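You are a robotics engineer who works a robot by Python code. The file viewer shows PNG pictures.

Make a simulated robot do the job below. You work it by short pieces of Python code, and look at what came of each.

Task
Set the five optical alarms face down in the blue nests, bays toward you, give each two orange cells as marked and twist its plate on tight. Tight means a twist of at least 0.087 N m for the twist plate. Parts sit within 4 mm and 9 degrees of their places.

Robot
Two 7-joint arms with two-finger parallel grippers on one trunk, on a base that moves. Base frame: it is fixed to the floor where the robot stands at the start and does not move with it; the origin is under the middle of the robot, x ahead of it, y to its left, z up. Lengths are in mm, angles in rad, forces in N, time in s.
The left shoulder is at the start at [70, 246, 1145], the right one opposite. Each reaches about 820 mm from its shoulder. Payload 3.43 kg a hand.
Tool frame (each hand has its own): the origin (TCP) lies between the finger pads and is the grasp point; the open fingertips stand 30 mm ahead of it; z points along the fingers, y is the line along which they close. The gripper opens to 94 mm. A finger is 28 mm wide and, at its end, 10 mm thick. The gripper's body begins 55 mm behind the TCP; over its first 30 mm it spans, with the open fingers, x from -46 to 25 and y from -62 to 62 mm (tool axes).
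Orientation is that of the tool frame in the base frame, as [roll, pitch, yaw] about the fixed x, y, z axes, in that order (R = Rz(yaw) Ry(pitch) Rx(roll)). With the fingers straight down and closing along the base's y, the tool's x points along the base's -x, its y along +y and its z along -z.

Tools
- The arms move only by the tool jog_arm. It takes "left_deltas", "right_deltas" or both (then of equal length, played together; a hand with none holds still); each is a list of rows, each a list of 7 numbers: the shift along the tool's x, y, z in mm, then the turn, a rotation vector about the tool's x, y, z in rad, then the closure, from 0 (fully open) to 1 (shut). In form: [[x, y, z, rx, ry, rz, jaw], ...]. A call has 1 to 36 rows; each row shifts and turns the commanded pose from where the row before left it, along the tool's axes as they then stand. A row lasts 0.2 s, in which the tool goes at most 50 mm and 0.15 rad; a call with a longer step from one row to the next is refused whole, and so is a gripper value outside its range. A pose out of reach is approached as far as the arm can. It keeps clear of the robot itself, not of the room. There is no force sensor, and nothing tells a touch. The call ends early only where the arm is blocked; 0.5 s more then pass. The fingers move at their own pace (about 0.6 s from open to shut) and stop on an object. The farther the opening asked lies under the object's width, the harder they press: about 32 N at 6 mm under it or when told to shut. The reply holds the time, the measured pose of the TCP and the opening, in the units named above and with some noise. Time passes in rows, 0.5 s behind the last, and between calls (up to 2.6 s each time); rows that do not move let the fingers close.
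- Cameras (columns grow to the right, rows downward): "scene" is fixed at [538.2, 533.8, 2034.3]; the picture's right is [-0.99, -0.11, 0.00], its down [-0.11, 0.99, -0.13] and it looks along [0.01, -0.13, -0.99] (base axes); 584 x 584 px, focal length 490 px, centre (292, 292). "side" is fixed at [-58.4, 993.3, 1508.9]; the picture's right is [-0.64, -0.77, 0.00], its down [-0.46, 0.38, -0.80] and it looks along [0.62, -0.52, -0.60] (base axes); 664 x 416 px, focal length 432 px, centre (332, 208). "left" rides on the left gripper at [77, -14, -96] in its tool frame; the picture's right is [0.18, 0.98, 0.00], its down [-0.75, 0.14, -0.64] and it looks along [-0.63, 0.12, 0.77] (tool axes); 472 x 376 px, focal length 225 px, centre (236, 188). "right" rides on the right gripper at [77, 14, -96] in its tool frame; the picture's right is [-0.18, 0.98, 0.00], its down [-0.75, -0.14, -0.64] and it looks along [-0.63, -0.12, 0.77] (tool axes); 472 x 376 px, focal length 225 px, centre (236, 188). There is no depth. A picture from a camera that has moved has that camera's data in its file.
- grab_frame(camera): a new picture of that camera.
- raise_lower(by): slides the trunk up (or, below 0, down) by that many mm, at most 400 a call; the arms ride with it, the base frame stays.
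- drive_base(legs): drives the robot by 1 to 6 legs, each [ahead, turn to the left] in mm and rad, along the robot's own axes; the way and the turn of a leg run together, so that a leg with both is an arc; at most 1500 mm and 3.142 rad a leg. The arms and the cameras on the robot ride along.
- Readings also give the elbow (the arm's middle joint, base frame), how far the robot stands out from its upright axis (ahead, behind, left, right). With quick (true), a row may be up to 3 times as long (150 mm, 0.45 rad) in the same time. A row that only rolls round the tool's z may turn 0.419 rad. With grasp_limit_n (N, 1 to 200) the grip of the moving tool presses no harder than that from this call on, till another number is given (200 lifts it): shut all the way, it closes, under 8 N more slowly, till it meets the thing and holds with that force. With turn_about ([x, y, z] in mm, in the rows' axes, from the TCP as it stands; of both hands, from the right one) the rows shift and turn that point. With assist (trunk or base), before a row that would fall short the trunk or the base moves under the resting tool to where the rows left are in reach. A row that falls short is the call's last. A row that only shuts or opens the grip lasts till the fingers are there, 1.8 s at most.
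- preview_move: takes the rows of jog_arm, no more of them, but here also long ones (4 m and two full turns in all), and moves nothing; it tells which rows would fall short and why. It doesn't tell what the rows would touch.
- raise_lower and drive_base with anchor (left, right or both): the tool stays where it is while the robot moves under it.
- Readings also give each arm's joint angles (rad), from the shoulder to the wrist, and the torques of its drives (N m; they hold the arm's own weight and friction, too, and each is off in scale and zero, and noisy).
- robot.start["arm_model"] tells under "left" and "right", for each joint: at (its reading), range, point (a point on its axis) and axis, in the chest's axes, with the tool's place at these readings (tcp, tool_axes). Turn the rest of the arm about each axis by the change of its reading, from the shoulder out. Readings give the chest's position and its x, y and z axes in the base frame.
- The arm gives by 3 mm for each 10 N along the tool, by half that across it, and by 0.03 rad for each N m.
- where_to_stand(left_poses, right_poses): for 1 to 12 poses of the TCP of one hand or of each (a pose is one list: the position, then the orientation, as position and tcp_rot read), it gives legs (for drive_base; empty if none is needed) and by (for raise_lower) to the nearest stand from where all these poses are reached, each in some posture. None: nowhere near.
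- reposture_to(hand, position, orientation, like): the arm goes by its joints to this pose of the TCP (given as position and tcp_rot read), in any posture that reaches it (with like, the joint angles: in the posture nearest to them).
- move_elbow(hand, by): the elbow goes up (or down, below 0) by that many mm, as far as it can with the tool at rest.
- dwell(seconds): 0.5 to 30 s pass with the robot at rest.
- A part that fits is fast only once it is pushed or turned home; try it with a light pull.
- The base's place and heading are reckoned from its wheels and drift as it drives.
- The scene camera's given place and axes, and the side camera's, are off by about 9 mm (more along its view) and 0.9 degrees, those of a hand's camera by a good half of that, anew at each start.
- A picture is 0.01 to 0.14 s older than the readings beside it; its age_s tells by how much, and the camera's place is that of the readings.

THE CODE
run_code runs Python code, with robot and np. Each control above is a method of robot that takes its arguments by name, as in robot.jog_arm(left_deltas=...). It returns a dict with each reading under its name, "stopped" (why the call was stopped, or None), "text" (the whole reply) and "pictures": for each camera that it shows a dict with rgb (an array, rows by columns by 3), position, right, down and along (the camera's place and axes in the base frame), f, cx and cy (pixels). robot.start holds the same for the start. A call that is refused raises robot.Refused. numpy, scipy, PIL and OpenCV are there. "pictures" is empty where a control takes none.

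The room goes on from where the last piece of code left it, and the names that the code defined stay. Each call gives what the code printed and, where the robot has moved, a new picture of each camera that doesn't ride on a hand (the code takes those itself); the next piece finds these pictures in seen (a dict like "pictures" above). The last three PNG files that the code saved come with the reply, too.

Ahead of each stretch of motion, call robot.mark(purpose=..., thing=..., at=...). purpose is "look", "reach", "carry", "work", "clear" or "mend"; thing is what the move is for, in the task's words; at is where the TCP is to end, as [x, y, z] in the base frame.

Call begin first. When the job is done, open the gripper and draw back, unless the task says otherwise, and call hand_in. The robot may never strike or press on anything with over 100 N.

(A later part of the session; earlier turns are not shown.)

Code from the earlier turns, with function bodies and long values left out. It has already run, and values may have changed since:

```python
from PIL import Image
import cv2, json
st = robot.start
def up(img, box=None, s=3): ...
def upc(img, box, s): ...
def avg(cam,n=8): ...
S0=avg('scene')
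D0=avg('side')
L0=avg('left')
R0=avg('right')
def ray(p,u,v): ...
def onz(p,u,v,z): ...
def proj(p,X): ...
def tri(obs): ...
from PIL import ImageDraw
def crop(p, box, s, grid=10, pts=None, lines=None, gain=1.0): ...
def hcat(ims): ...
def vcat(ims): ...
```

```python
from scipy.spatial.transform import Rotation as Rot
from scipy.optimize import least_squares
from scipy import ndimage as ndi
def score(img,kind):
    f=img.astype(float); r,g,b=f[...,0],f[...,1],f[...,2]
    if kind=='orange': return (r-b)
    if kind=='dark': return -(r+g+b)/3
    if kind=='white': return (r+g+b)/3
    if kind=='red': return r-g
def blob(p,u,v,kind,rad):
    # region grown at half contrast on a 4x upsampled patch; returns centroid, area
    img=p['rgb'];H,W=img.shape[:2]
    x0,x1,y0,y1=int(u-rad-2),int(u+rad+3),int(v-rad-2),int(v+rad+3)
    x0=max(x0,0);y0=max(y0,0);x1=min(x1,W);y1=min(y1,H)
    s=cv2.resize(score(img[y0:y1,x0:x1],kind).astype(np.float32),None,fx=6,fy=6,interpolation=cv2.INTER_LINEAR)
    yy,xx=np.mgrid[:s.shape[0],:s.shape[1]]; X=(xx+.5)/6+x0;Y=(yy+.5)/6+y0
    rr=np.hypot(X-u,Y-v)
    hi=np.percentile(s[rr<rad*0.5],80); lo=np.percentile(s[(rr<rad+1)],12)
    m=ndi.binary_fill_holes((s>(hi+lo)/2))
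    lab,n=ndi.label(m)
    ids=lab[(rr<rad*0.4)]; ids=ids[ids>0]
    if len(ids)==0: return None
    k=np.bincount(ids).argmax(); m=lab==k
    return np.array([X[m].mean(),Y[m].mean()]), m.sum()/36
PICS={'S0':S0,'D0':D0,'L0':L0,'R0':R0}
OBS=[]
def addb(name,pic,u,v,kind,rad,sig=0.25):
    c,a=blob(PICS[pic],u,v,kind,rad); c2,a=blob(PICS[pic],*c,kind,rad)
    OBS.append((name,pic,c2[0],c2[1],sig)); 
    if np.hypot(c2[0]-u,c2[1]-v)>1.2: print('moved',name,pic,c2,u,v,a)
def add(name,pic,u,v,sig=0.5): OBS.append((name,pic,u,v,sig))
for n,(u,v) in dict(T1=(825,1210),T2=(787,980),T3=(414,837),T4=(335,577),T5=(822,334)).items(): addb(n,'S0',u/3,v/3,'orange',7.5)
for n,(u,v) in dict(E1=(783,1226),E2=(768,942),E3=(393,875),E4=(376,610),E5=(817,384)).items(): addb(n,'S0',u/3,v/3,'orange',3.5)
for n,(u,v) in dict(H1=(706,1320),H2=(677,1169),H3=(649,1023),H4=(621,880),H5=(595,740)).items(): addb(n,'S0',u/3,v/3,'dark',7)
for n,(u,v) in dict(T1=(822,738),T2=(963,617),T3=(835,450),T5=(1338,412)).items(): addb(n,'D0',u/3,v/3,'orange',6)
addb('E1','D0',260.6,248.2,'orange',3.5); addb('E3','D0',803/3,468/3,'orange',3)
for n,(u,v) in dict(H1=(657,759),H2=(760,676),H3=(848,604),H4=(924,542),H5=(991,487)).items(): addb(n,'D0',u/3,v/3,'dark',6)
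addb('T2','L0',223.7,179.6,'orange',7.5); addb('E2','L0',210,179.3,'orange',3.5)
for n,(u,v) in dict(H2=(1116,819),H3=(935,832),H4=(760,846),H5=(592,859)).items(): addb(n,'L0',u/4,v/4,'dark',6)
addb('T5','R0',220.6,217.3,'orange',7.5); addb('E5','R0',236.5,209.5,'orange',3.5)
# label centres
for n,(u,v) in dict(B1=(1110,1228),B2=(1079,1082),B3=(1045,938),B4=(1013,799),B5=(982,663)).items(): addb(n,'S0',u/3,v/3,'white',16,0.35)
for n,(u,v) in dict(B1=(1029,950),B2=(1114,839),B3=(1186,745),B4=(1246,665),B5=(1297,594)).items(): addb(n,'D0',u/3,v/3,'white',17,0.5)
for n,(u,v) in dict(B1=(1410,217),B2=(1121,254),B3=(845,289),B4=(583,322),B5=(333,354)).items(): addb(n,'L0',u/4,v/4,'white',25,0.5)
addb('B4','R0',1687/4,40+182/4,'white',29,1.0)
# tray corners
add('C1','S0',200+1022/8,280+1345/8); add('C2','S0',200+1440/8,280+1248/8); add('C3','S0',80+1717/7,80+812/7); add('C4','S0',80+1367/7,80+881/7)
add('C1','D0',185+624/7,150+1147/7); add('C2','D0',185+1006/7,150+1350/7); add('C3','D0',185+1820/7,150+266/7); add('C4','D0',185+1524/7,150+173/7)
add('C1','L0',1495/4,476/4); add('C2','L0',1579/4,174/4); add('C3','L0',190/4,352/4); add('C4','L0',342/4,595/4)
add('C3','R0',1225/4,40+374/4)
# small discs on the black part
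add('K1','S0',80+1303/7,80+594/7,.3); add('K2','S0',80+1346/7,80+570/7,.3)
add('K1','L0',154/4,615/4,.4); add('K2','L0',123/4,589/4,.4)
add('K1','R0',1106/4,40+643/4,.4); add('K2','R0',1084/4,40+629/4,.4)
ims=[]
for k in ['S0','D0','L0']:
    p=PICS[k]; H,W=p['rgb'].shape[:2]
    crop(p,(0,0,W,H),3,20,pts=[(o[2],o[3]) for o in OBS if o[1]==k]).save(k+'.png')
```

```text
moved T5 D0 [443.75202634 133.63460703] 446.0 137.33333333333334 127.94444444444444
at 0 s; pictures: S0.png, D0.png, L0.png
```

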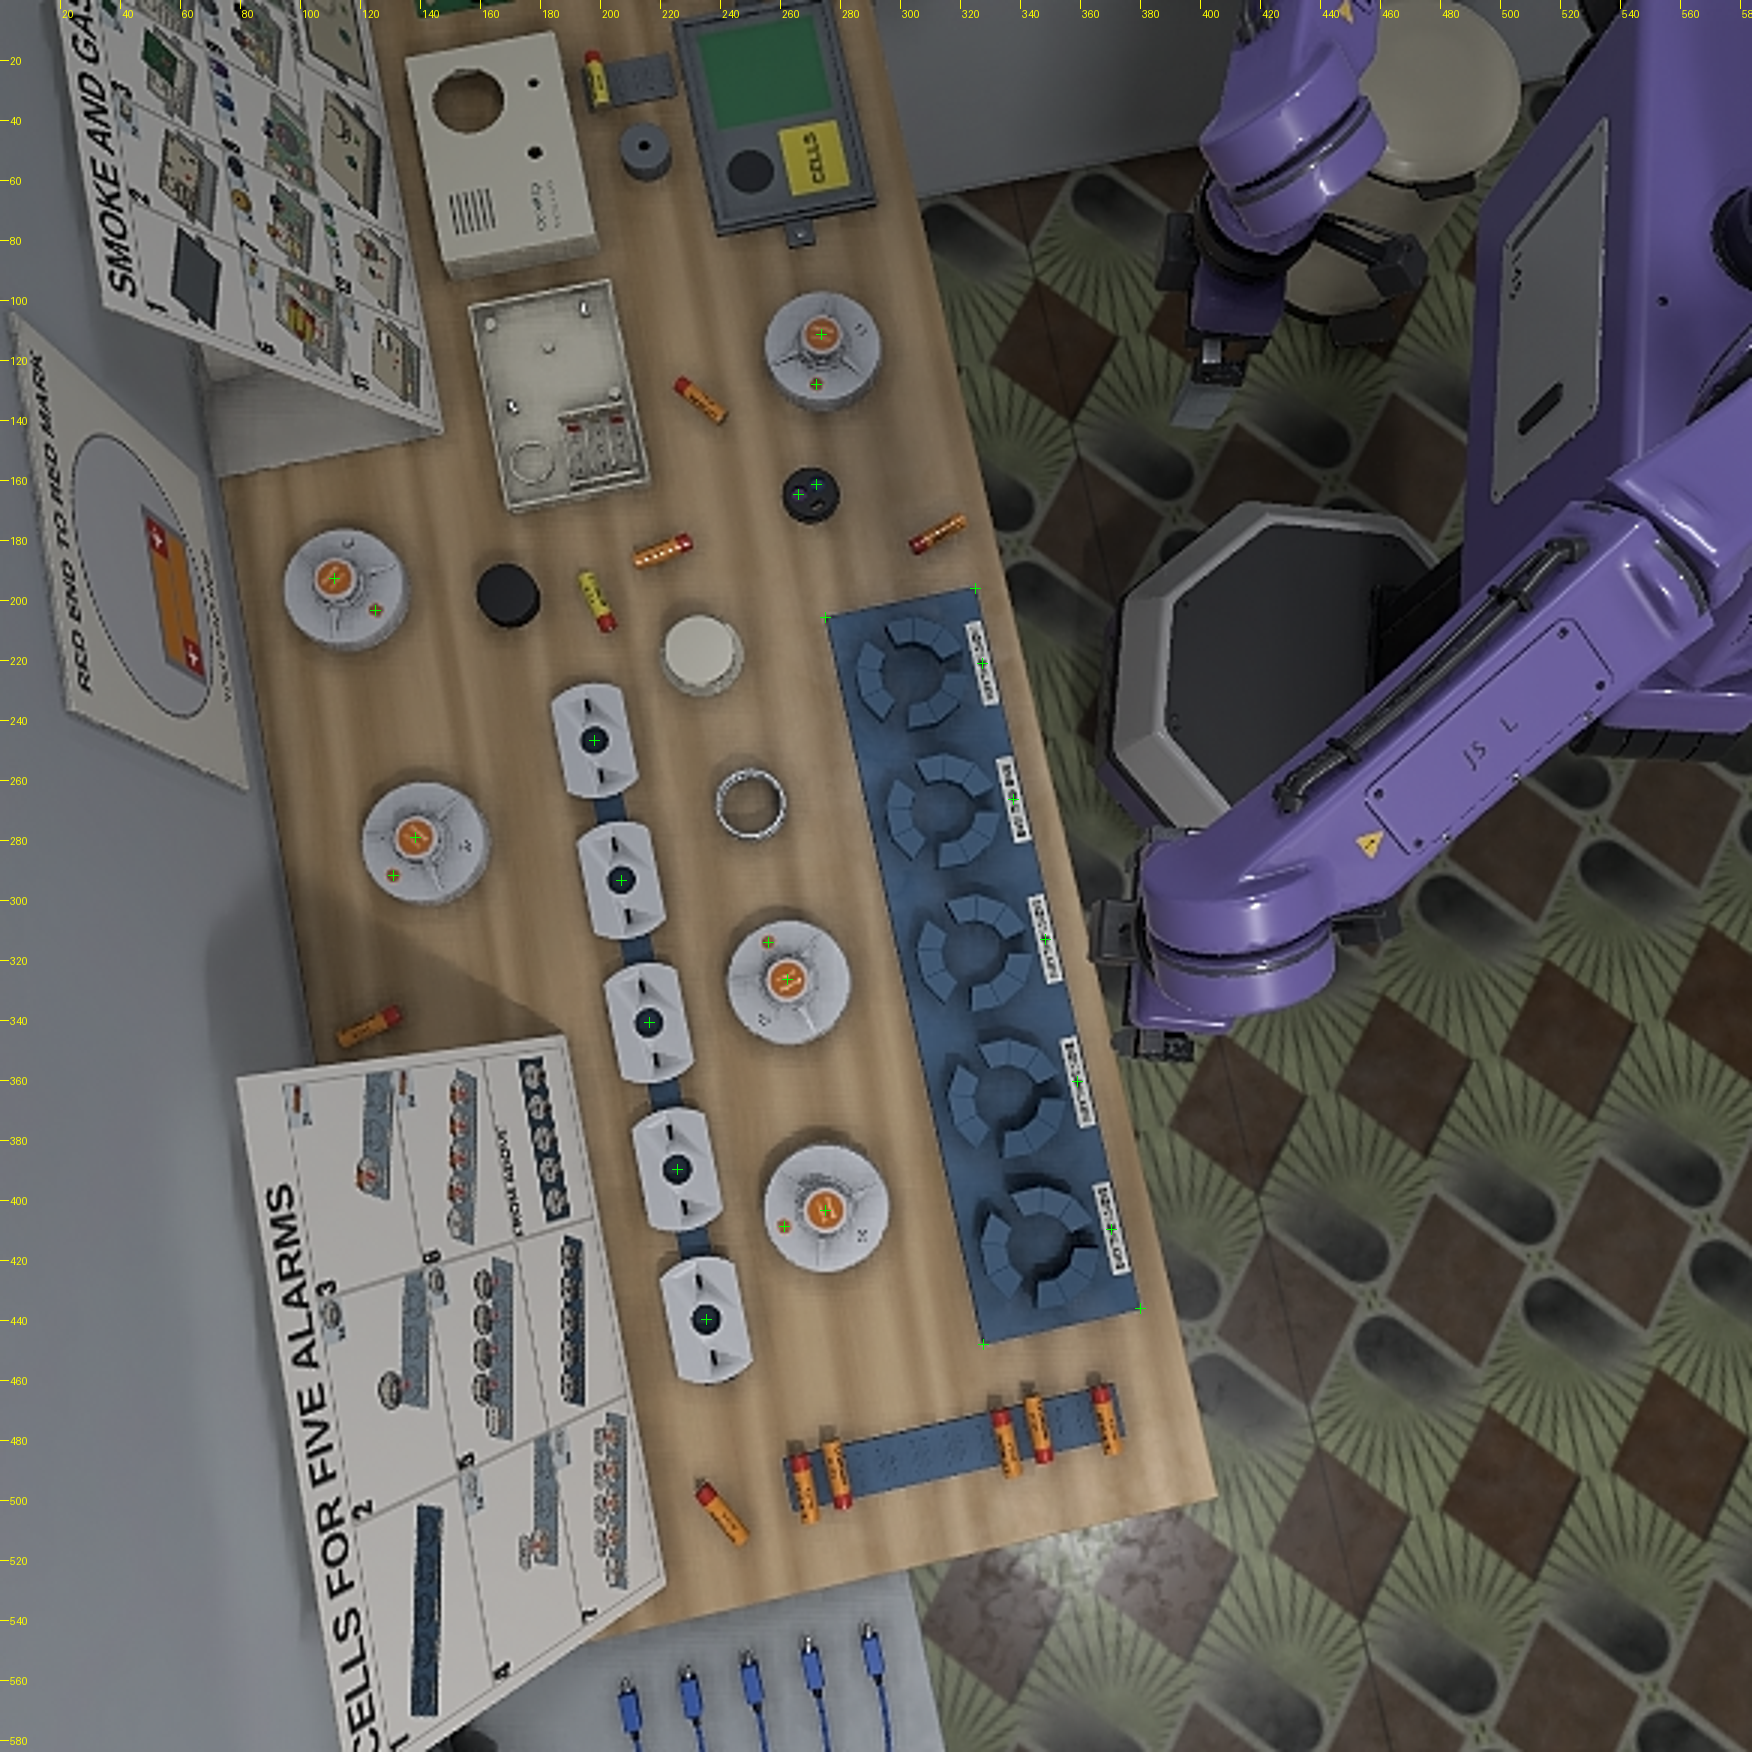

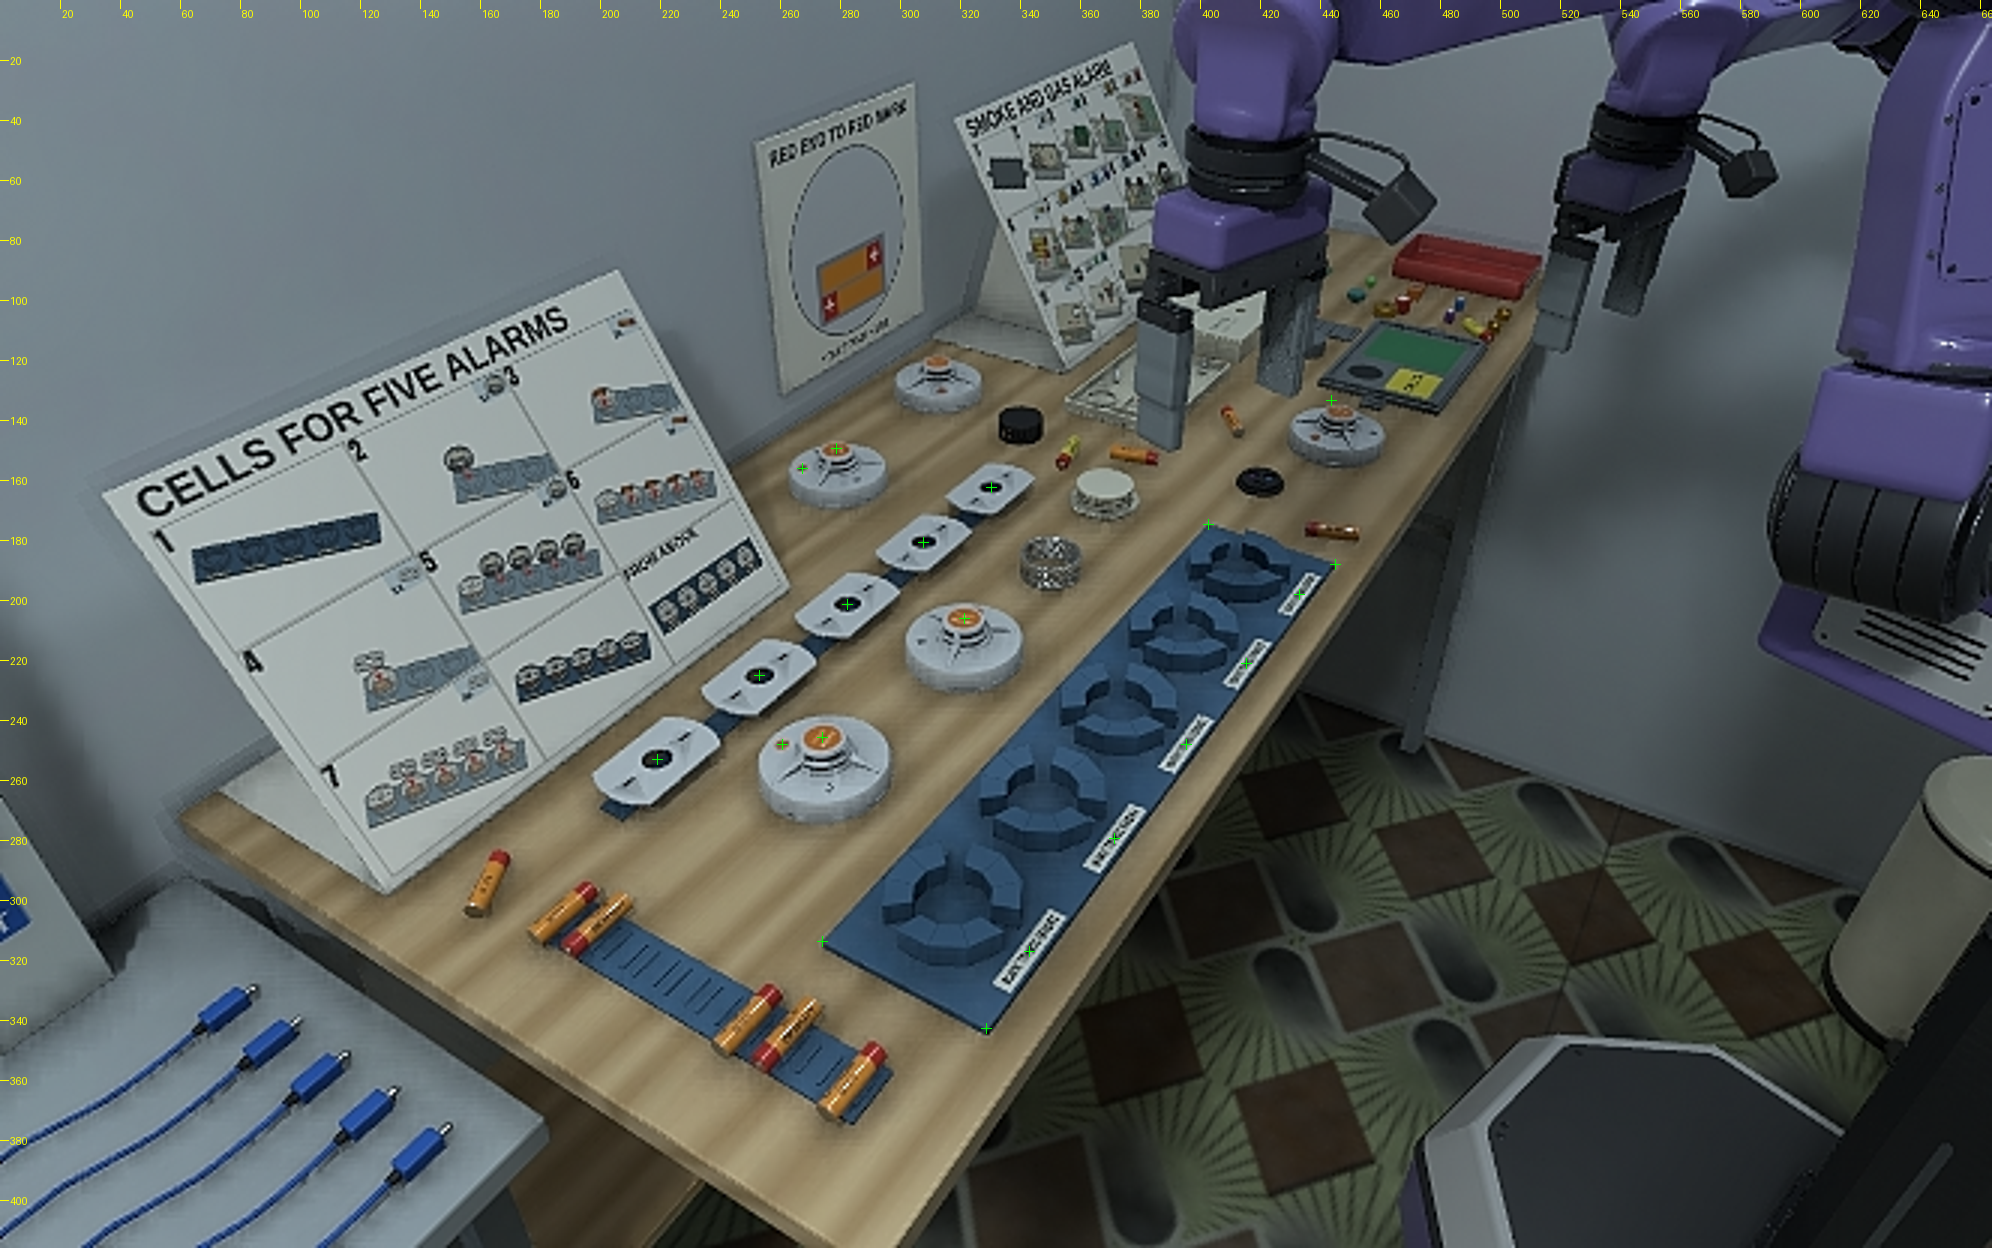

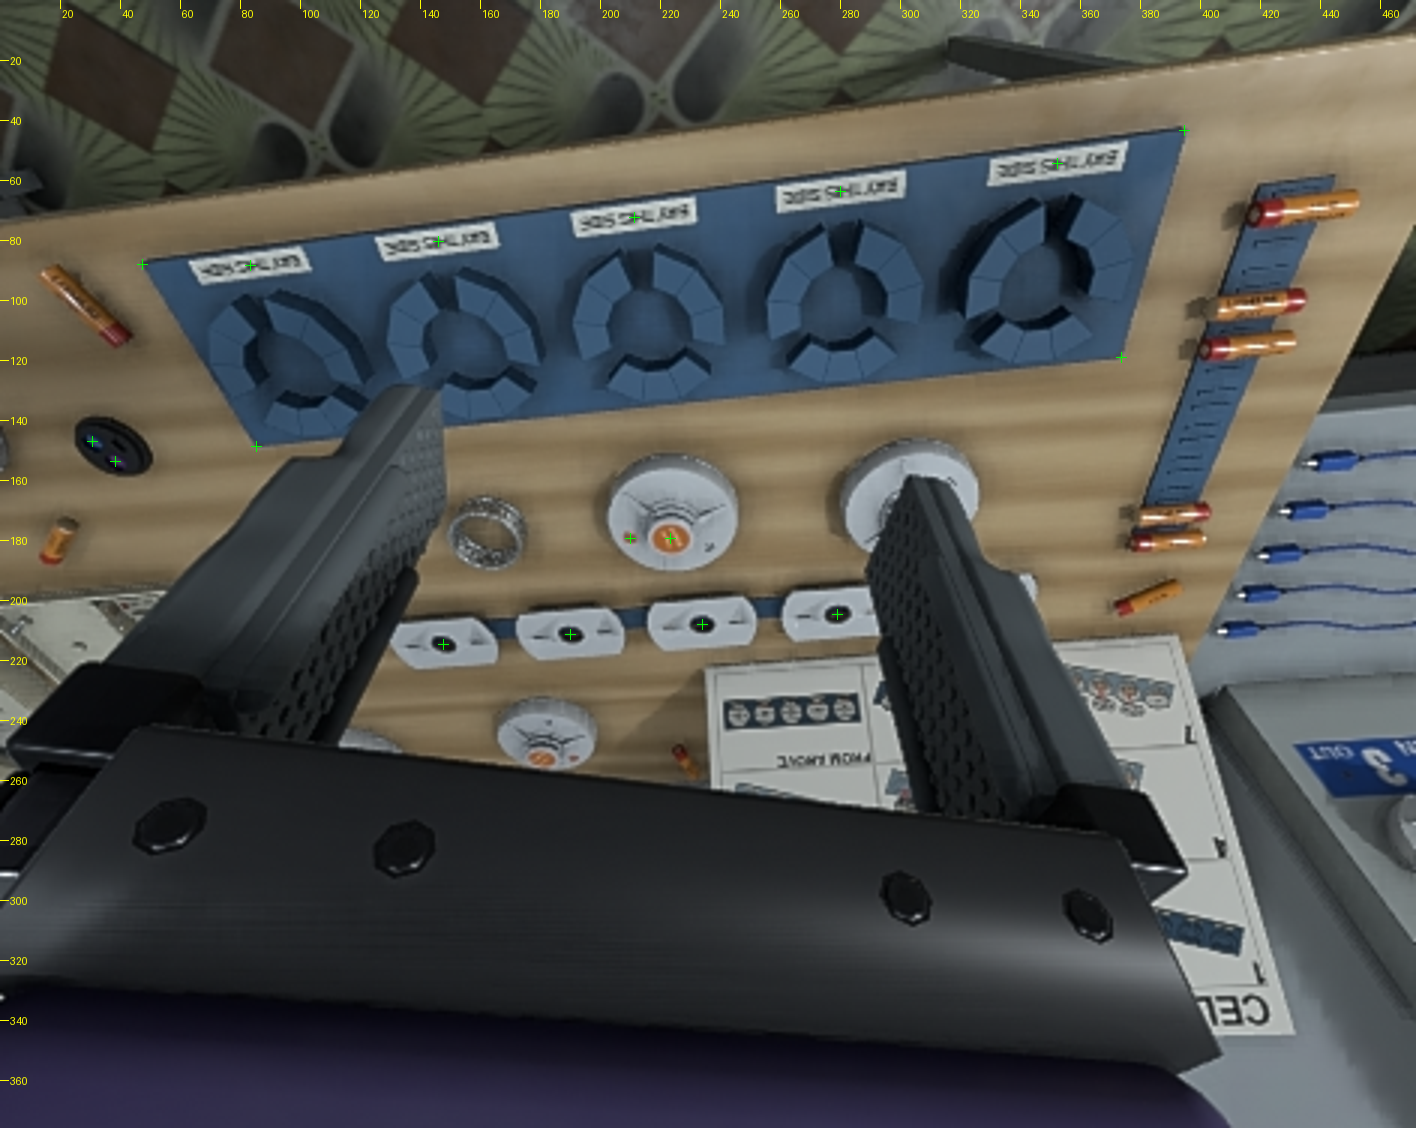

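```python
OBS=[o for o in OBS if not (o[0]=='T5' and o[1]=='D0')]
add('T5','D0',446.4,137.2,.6); add('T4','D0',312.2,120.8,.6)
for k,c in dict(S0='scene',D0='side',L0='left',R0='right').items(): PICS[k]['cam']=c; PICS[k]['stand']=0
def camR(p):
    M=np.stack([p['right'],p['down'],p['along']],1); U,_,Vt=np.linalg.svd(M); return U@Vt
CAL={'cam':{c:np.zeros(7) for c in ['scene','side','left','right']},'stand':{0:np.zeros(3)},'pic':{},'pts':{}}
STANDC={0:np.zeros(2)}
def standT(s,cal=None):
    cal=cal or CAL
    x,y,a=cal['stand'][s]; R=Rot.from_rotvec([0,0,a]).as_matrix(); c=np.r_[STANDC[s],0]
    return R, c-R@c+np.array([x,y,0])     # true = R@reported + t
def fix(p,cal=None,name=None):
    cal=cal or CAL
    c=cal['cam'][p['cam']]; R=camR(p); o=np.array(p['position'],float)+R@c[:3]; R=R@Rot.from_rotvec(c[3:6]).as_matrix()
    if p['cam'] in('left','right'):
        if name in cal['pic']:
            e=cal['pic'][name]; o=o+e[:3]; R=Rot.from_rotvec(e[3:]).as_matrix()@R
        Rs,ts=standT(p['stand'],cal); o=Rs@o+ts; R=Rs@R
    q=dict(p); q.update(position=o,right=R[:,0],down=R[:,1],along=R[:,2],f=p['f']*(1+c[6])); return q
ZGROUPS=[['T1','T2','T3','T4','T5'],['E1','E2','E3','E4','E5'],['H1','H2','H3','H4','H5'],['C1','C2','C3','C4','B1','B2','B3','B4','B5']]
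KNOWN={}   # name -> (xyz, sigma)
EXTRA=[]   # functions cal -> residuals
def BA(verbose=True):
    names=sorted({o[0] for o in OBS}); pics=sorted({o[1] for o in OBS})
    for n in names:
        if n not in CAL['pts']:
            ob=[(fix(PICS[o[1]]),o[2],o[3]) for o in OBS if o[0]==n]
            CAL['pts'][n]=tri(ob)[0] if len(ob)>1 else onz(*ob[0],870)
    slots=[('cam',c,7) for c in CAL['cam']]+[('stand',s,3) for s in CAL['stand'] if s!=0]+[('pic',k,6) for k in pics if PICS[k]['cam'] in('left','right')]+[('pts',n,3) for n in names]
    for a,k,n in slots: CAL[a].setdefault(k,np.zeros(n))
    x0=np.concatenate([CAL[a][k] for a,k,n in slots])
    sc=np.concatenate([{'cam':[1,1,1,.002,.002,.002,.002],'stand':[1,1,.002],'pic':[1,1,1,.002,.002,.002],'pts':[1,1,1]}[a] for a,k,n in slots])
    byp={k:[o for o in OBS if o[1]==k] for k in pics}
    def unpack(x):
        cal={a:dict(CAL[a]) for a in CAL}; i=0
        for a,k,n in slots: cal[a][k]=x[i:i+n]; i+=n
        return cal
    def res(x,parts=False):
        cal=unpack(x); r=[]; rep=[]
        for k in pics:
            q=fix(PICS[k],cal,k); ob=byp[k]
            e=proj(q,np.array([cal['pts'][o[0]] for o in ob]))-np.array([[o[2],o[3]] for o in ob])
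            r.append((e/np.array([o[4] for o in ob])[:,None]).ravel()); rep+=[(o[0],k,ee,o[4]) for o,ee in zip(ob,e)]
        for c,v in cal['cam'].items():
            r.append(v/(np.array([6,6,9,.01,.01,.01,.002]) if c in('scene','side') else np.array([3,3,4,.006,.006,.006,.002])))
        for a,k,n in slots:
            if a=='pic': r.append(cal[a][k]/np.array([.4,.4,.4,.0015,.0015,.0015]))
            if a=='stand': r.append(cal[a][k]/np.array([15,15,.03]))
        for g in ZGROUPS:
            z=np.array([cal['pts'][n][2] for n in g if n in cal['pts']])
            if len(z)>1: r.append((z-z.mean())/0.15)
        for n,(X,s) in KNOWN.items(): r.append((cal['pts'][n]-X)/s)
        for f in EXTRA: r.append(np.ravel(f(cal)))
        if parts: return rep
        return np.concatenate(r)
    s=least_squares(res,x0,x_scale=sc,loss='soft_l1',f_scale=2.0)
    cal=unpack(s.x)
    for a in CAL: CAL[a].update(cal[a])
    cov=np.linalg.pinv((s.jac*sc).T@(s.jac*sc)); sd=np.sqrt(np.diag(cov))*sc; SD={};i=0
    for a,k,n in slots: SD[a,k]=sd[i:i+n]; i+=n
    if verbose:
        print('cost',round(s.cost,1),'n',len(s.fun),len(s.x))
        for c,v in CAL['cam'].items(): print(c,np.round(v[:3],1),np.round(v[3:],4),'sd',np.round(SD['cam',c][:3],1),np.round(SD['cam',c][3:],4))
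        for c,v in CAL['stand'].items():
            if c: print('stand',c,np.round(v,4),np.round(SD['stand',c],4))
        for n,k,e,sg in res(s.x,True):
            if np.abs(e).max()>2.5*sg: print('  res',n,k,np.round(e,2))
    return SD
np.set_printoptions(suppress=True,linewidth=160)
SD=BA()
for n,v in CAL['pts'].items(): print(n,np.round(v,1),np.round(SD['pts',n],1))
Df=fix(D0); Sf=fix(S0)
def rpy(r): return Rot.from_euler('xyz',r).as_matrix()
def fingerlines(pos,R,w):
    out=[]
    for s in(1,-1):
        c=np.array([[14,s*w/2,30],[-14,s*w/2,30],[-14,s*(w/2+10),30],[14,s*(w/2+10),30],[14,s*w/2,30],[14,s*w/2,-20]])
        out.append(pos+c@R.T)
    return out
ls=fingerlines(np.array(st['left_position']),rpy(st['left_tcp_rot']),94)+fingerlines(np.array(st['right_position']),rpy(st['right_tcp_rot']),94)
crop(Df,(370,70,570,160),9,lines=[proj(Df,l) for l in ls],gain=1.3).save('a.png')
Lf=fix(L0,name='L0');Rf=fix(R0,name='R0')
vcat([crop(Lf,(80,110,360,230),6,lines=[proj(Lf,l) for l in ls[:2]],gain=1.5),crop(Rf,(110,110,390,230),6,lines=[proj(Rf,l) for l in ls[2:]],gain=1.5)]).save('b.png')
```

```text
cost 13.7 n 204 118
scene [ 1.7 -3.9 12.3] [-0.0005  0.0129  0.0088  0.0006] sd [5.1 4.6 6.7] [0.0039 0.005  0.0042 0.002 ]
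side [ 3.3 -1.9 -6.8] [-0.0012  0.0034  0.0011 -0.0004] sd [4.1 3.4 6.4] [0.002  0.0035 0.0035 0.0019]
left [ 4.4 -0.6  2.4] [-0.0028  0.0049 -0.0116  0.0004] sd [2.8 2.4 2.9] [0.0036 0.0036 0.0037 0.002 ]
right [-1.9  2.4 -0.3] [-0.0027 -0.0078  0.0057 -0.0001] sd [2.9 2.7 3. ] [0.0051 0.0065 0.0044 0.002 ]
B1 [329.7 632.5 859.8] [3.1 3.5 4.3]
B2 [365.1 522.6 859.8] [3.  3.1 4.3]
B3 [400.2 413.2 859.8] [3.1 2.9 4.3]
B4 [435.3 303.9 859.8] [3.2 2.9 4.3]
B5 [470.5 194.5 859.8] [3.4 3.2 4.3]
C1 [420.6 728.3 859.8] [3.4 4.1 4.3]
C2 [303.1 689.7 859.8] [3.2 3.8 4.3]
C3 [481.8 131.6 859.8] [3.5 3.4 4.3]
C4 [600.3 169.5 859.8] [4.2 3.4 4.3]
E1 [581.3 653.9 874.2] [3.8 3.8 4.3]
E2 [617.4 438.7 874.2] [4.  3.1 4.3]
E3 [915.3 416.7 874.2] [6.1 3.7 4.3]
E4 [960.  205.1 874.2] [6.6 4.  4.3]
E5 [628.4 -22.3 874.2] [4.5 4.4 4.3]
H1 [633.1 729.3 868.1] [4.2 4.3 4.3]
H2 [668.2 620.  868.1] [4.3 3.8 4.3]
H3 [703.3 510.6 868.1] [4.5 3.4 4.3]
H4 [738.4 401.4 868.1] [4.7 3.3 4.3]
H5 [773.4 291.9 868.1] [5.1 3.3 4.3]
K1 [634.   66.8 858.6] [4.5 4.  4.6]
K2 [620.   56.3 858.9] [4.4 4.  4.6]
T1 [551.1 637.1 892.1] [3.7 3.7 4.2]
T2 [598.2 467.5 892.1] [3.8 3.1 4.2]
T3 [897.1 387.1 892.1] [5.9 3.6 4.2]
T4 [989.5 187.8 892.1] [6.8 4.1 4.2]
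T5 [627.1 -56.6 892.1] [4.5 4.6 4.2]
at 0 s; pictures: a.png, b.png
```

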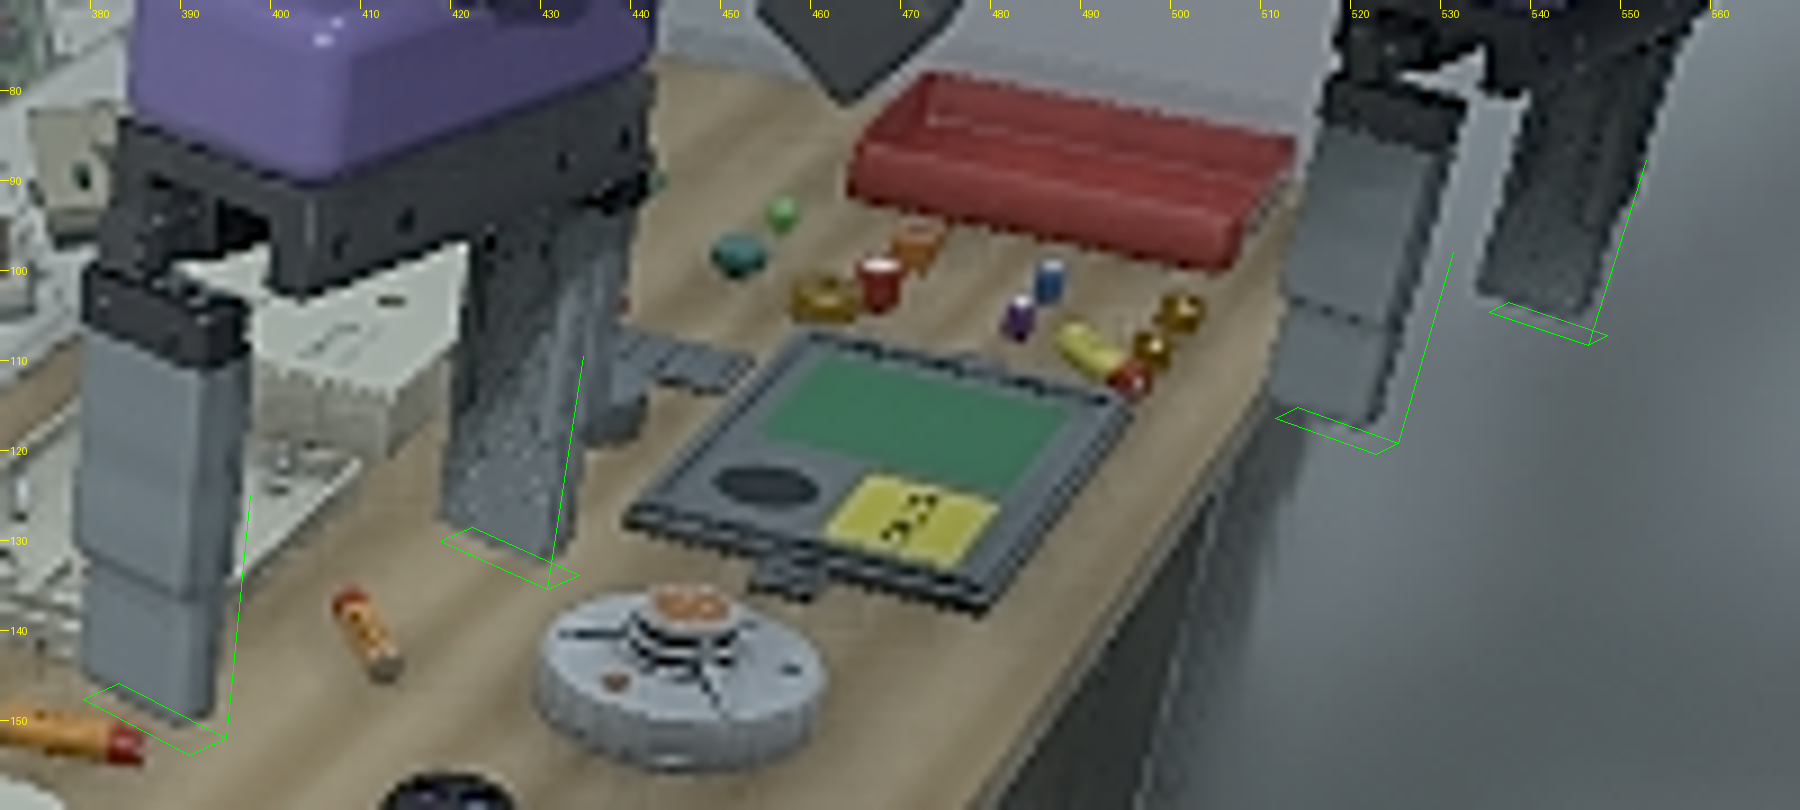

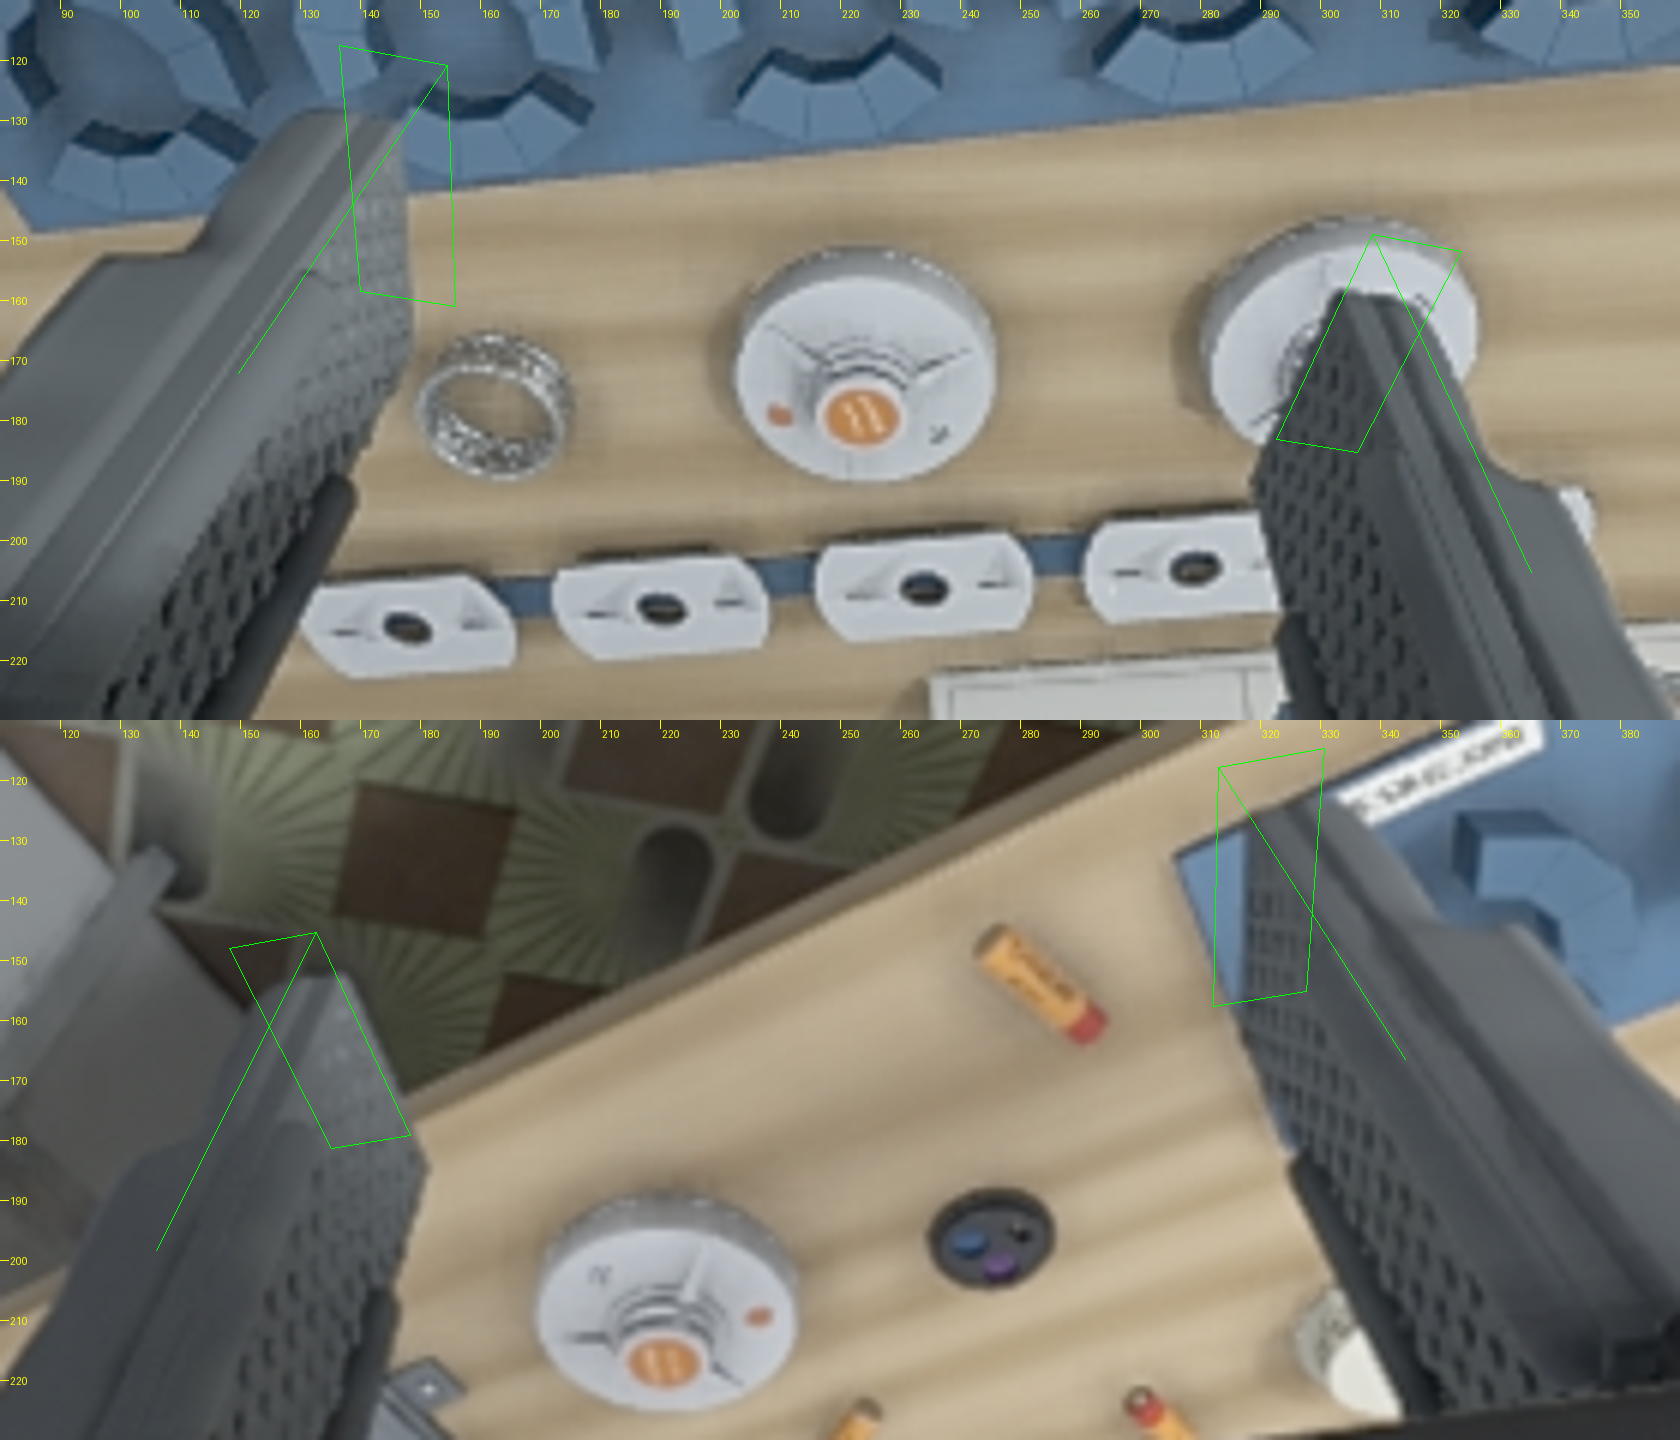

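```python
vcat([hcat([crop(L0,(120,115,165,200),10,5,gain=1.6),crop(L0,(280,140,335,225),10,5,gain=1.6),crop(R0,(140,135,195,220),10,5,gain=1.6),crop(R0,(305,110,345,195),10,5,gain=1.6)]),
      crop(L0,(20,255,400,330),5,10,gain=2.2),crop(R0,(80,235,420,300),5,10,gain=2.6)]).save('a.png')
hcat([crop(D0,(372,115,402,157),18,5,gain=1.3),crop(D0,(412,100,440,142),18,5,gain=1.3),crop(D0,(505,85,555,127),18,5,gain=1.3)]).save('b.png')
def circ(c,r,R=np.eye(3),n=73):
    t=np.linspace(0,2*np.pi,n); return np.asarray(c)+np.stack([r*np.cos(t),r*np.sin(t),0*t],1)@R.T
def alarm_lines(T):
    return [circ(T,12.5),circ(T,15),circ(T-[0,0,18],49),circ(T-[0,0,36],49)]
ims=[]
for p,n in[(Df,'T1'),(Sf,'T1'),(Lf,'T2'),(Rf,'T5')]:
    c=proj(p,CAL['pts'][n]-[0,0,18]); ims.append(crop(p,(c[0]-28,c[1]-26,c[0]+28,c[1]+26),16,lines=[proj(p,l) for l in alarm_lines(CAL['pts'][n])]))
vcat([hcat(ims[:2]),hcat(ims[2:])]).save('c.png')
```

```text
at 0 s; pictures: a.png, b.png, c.png
```

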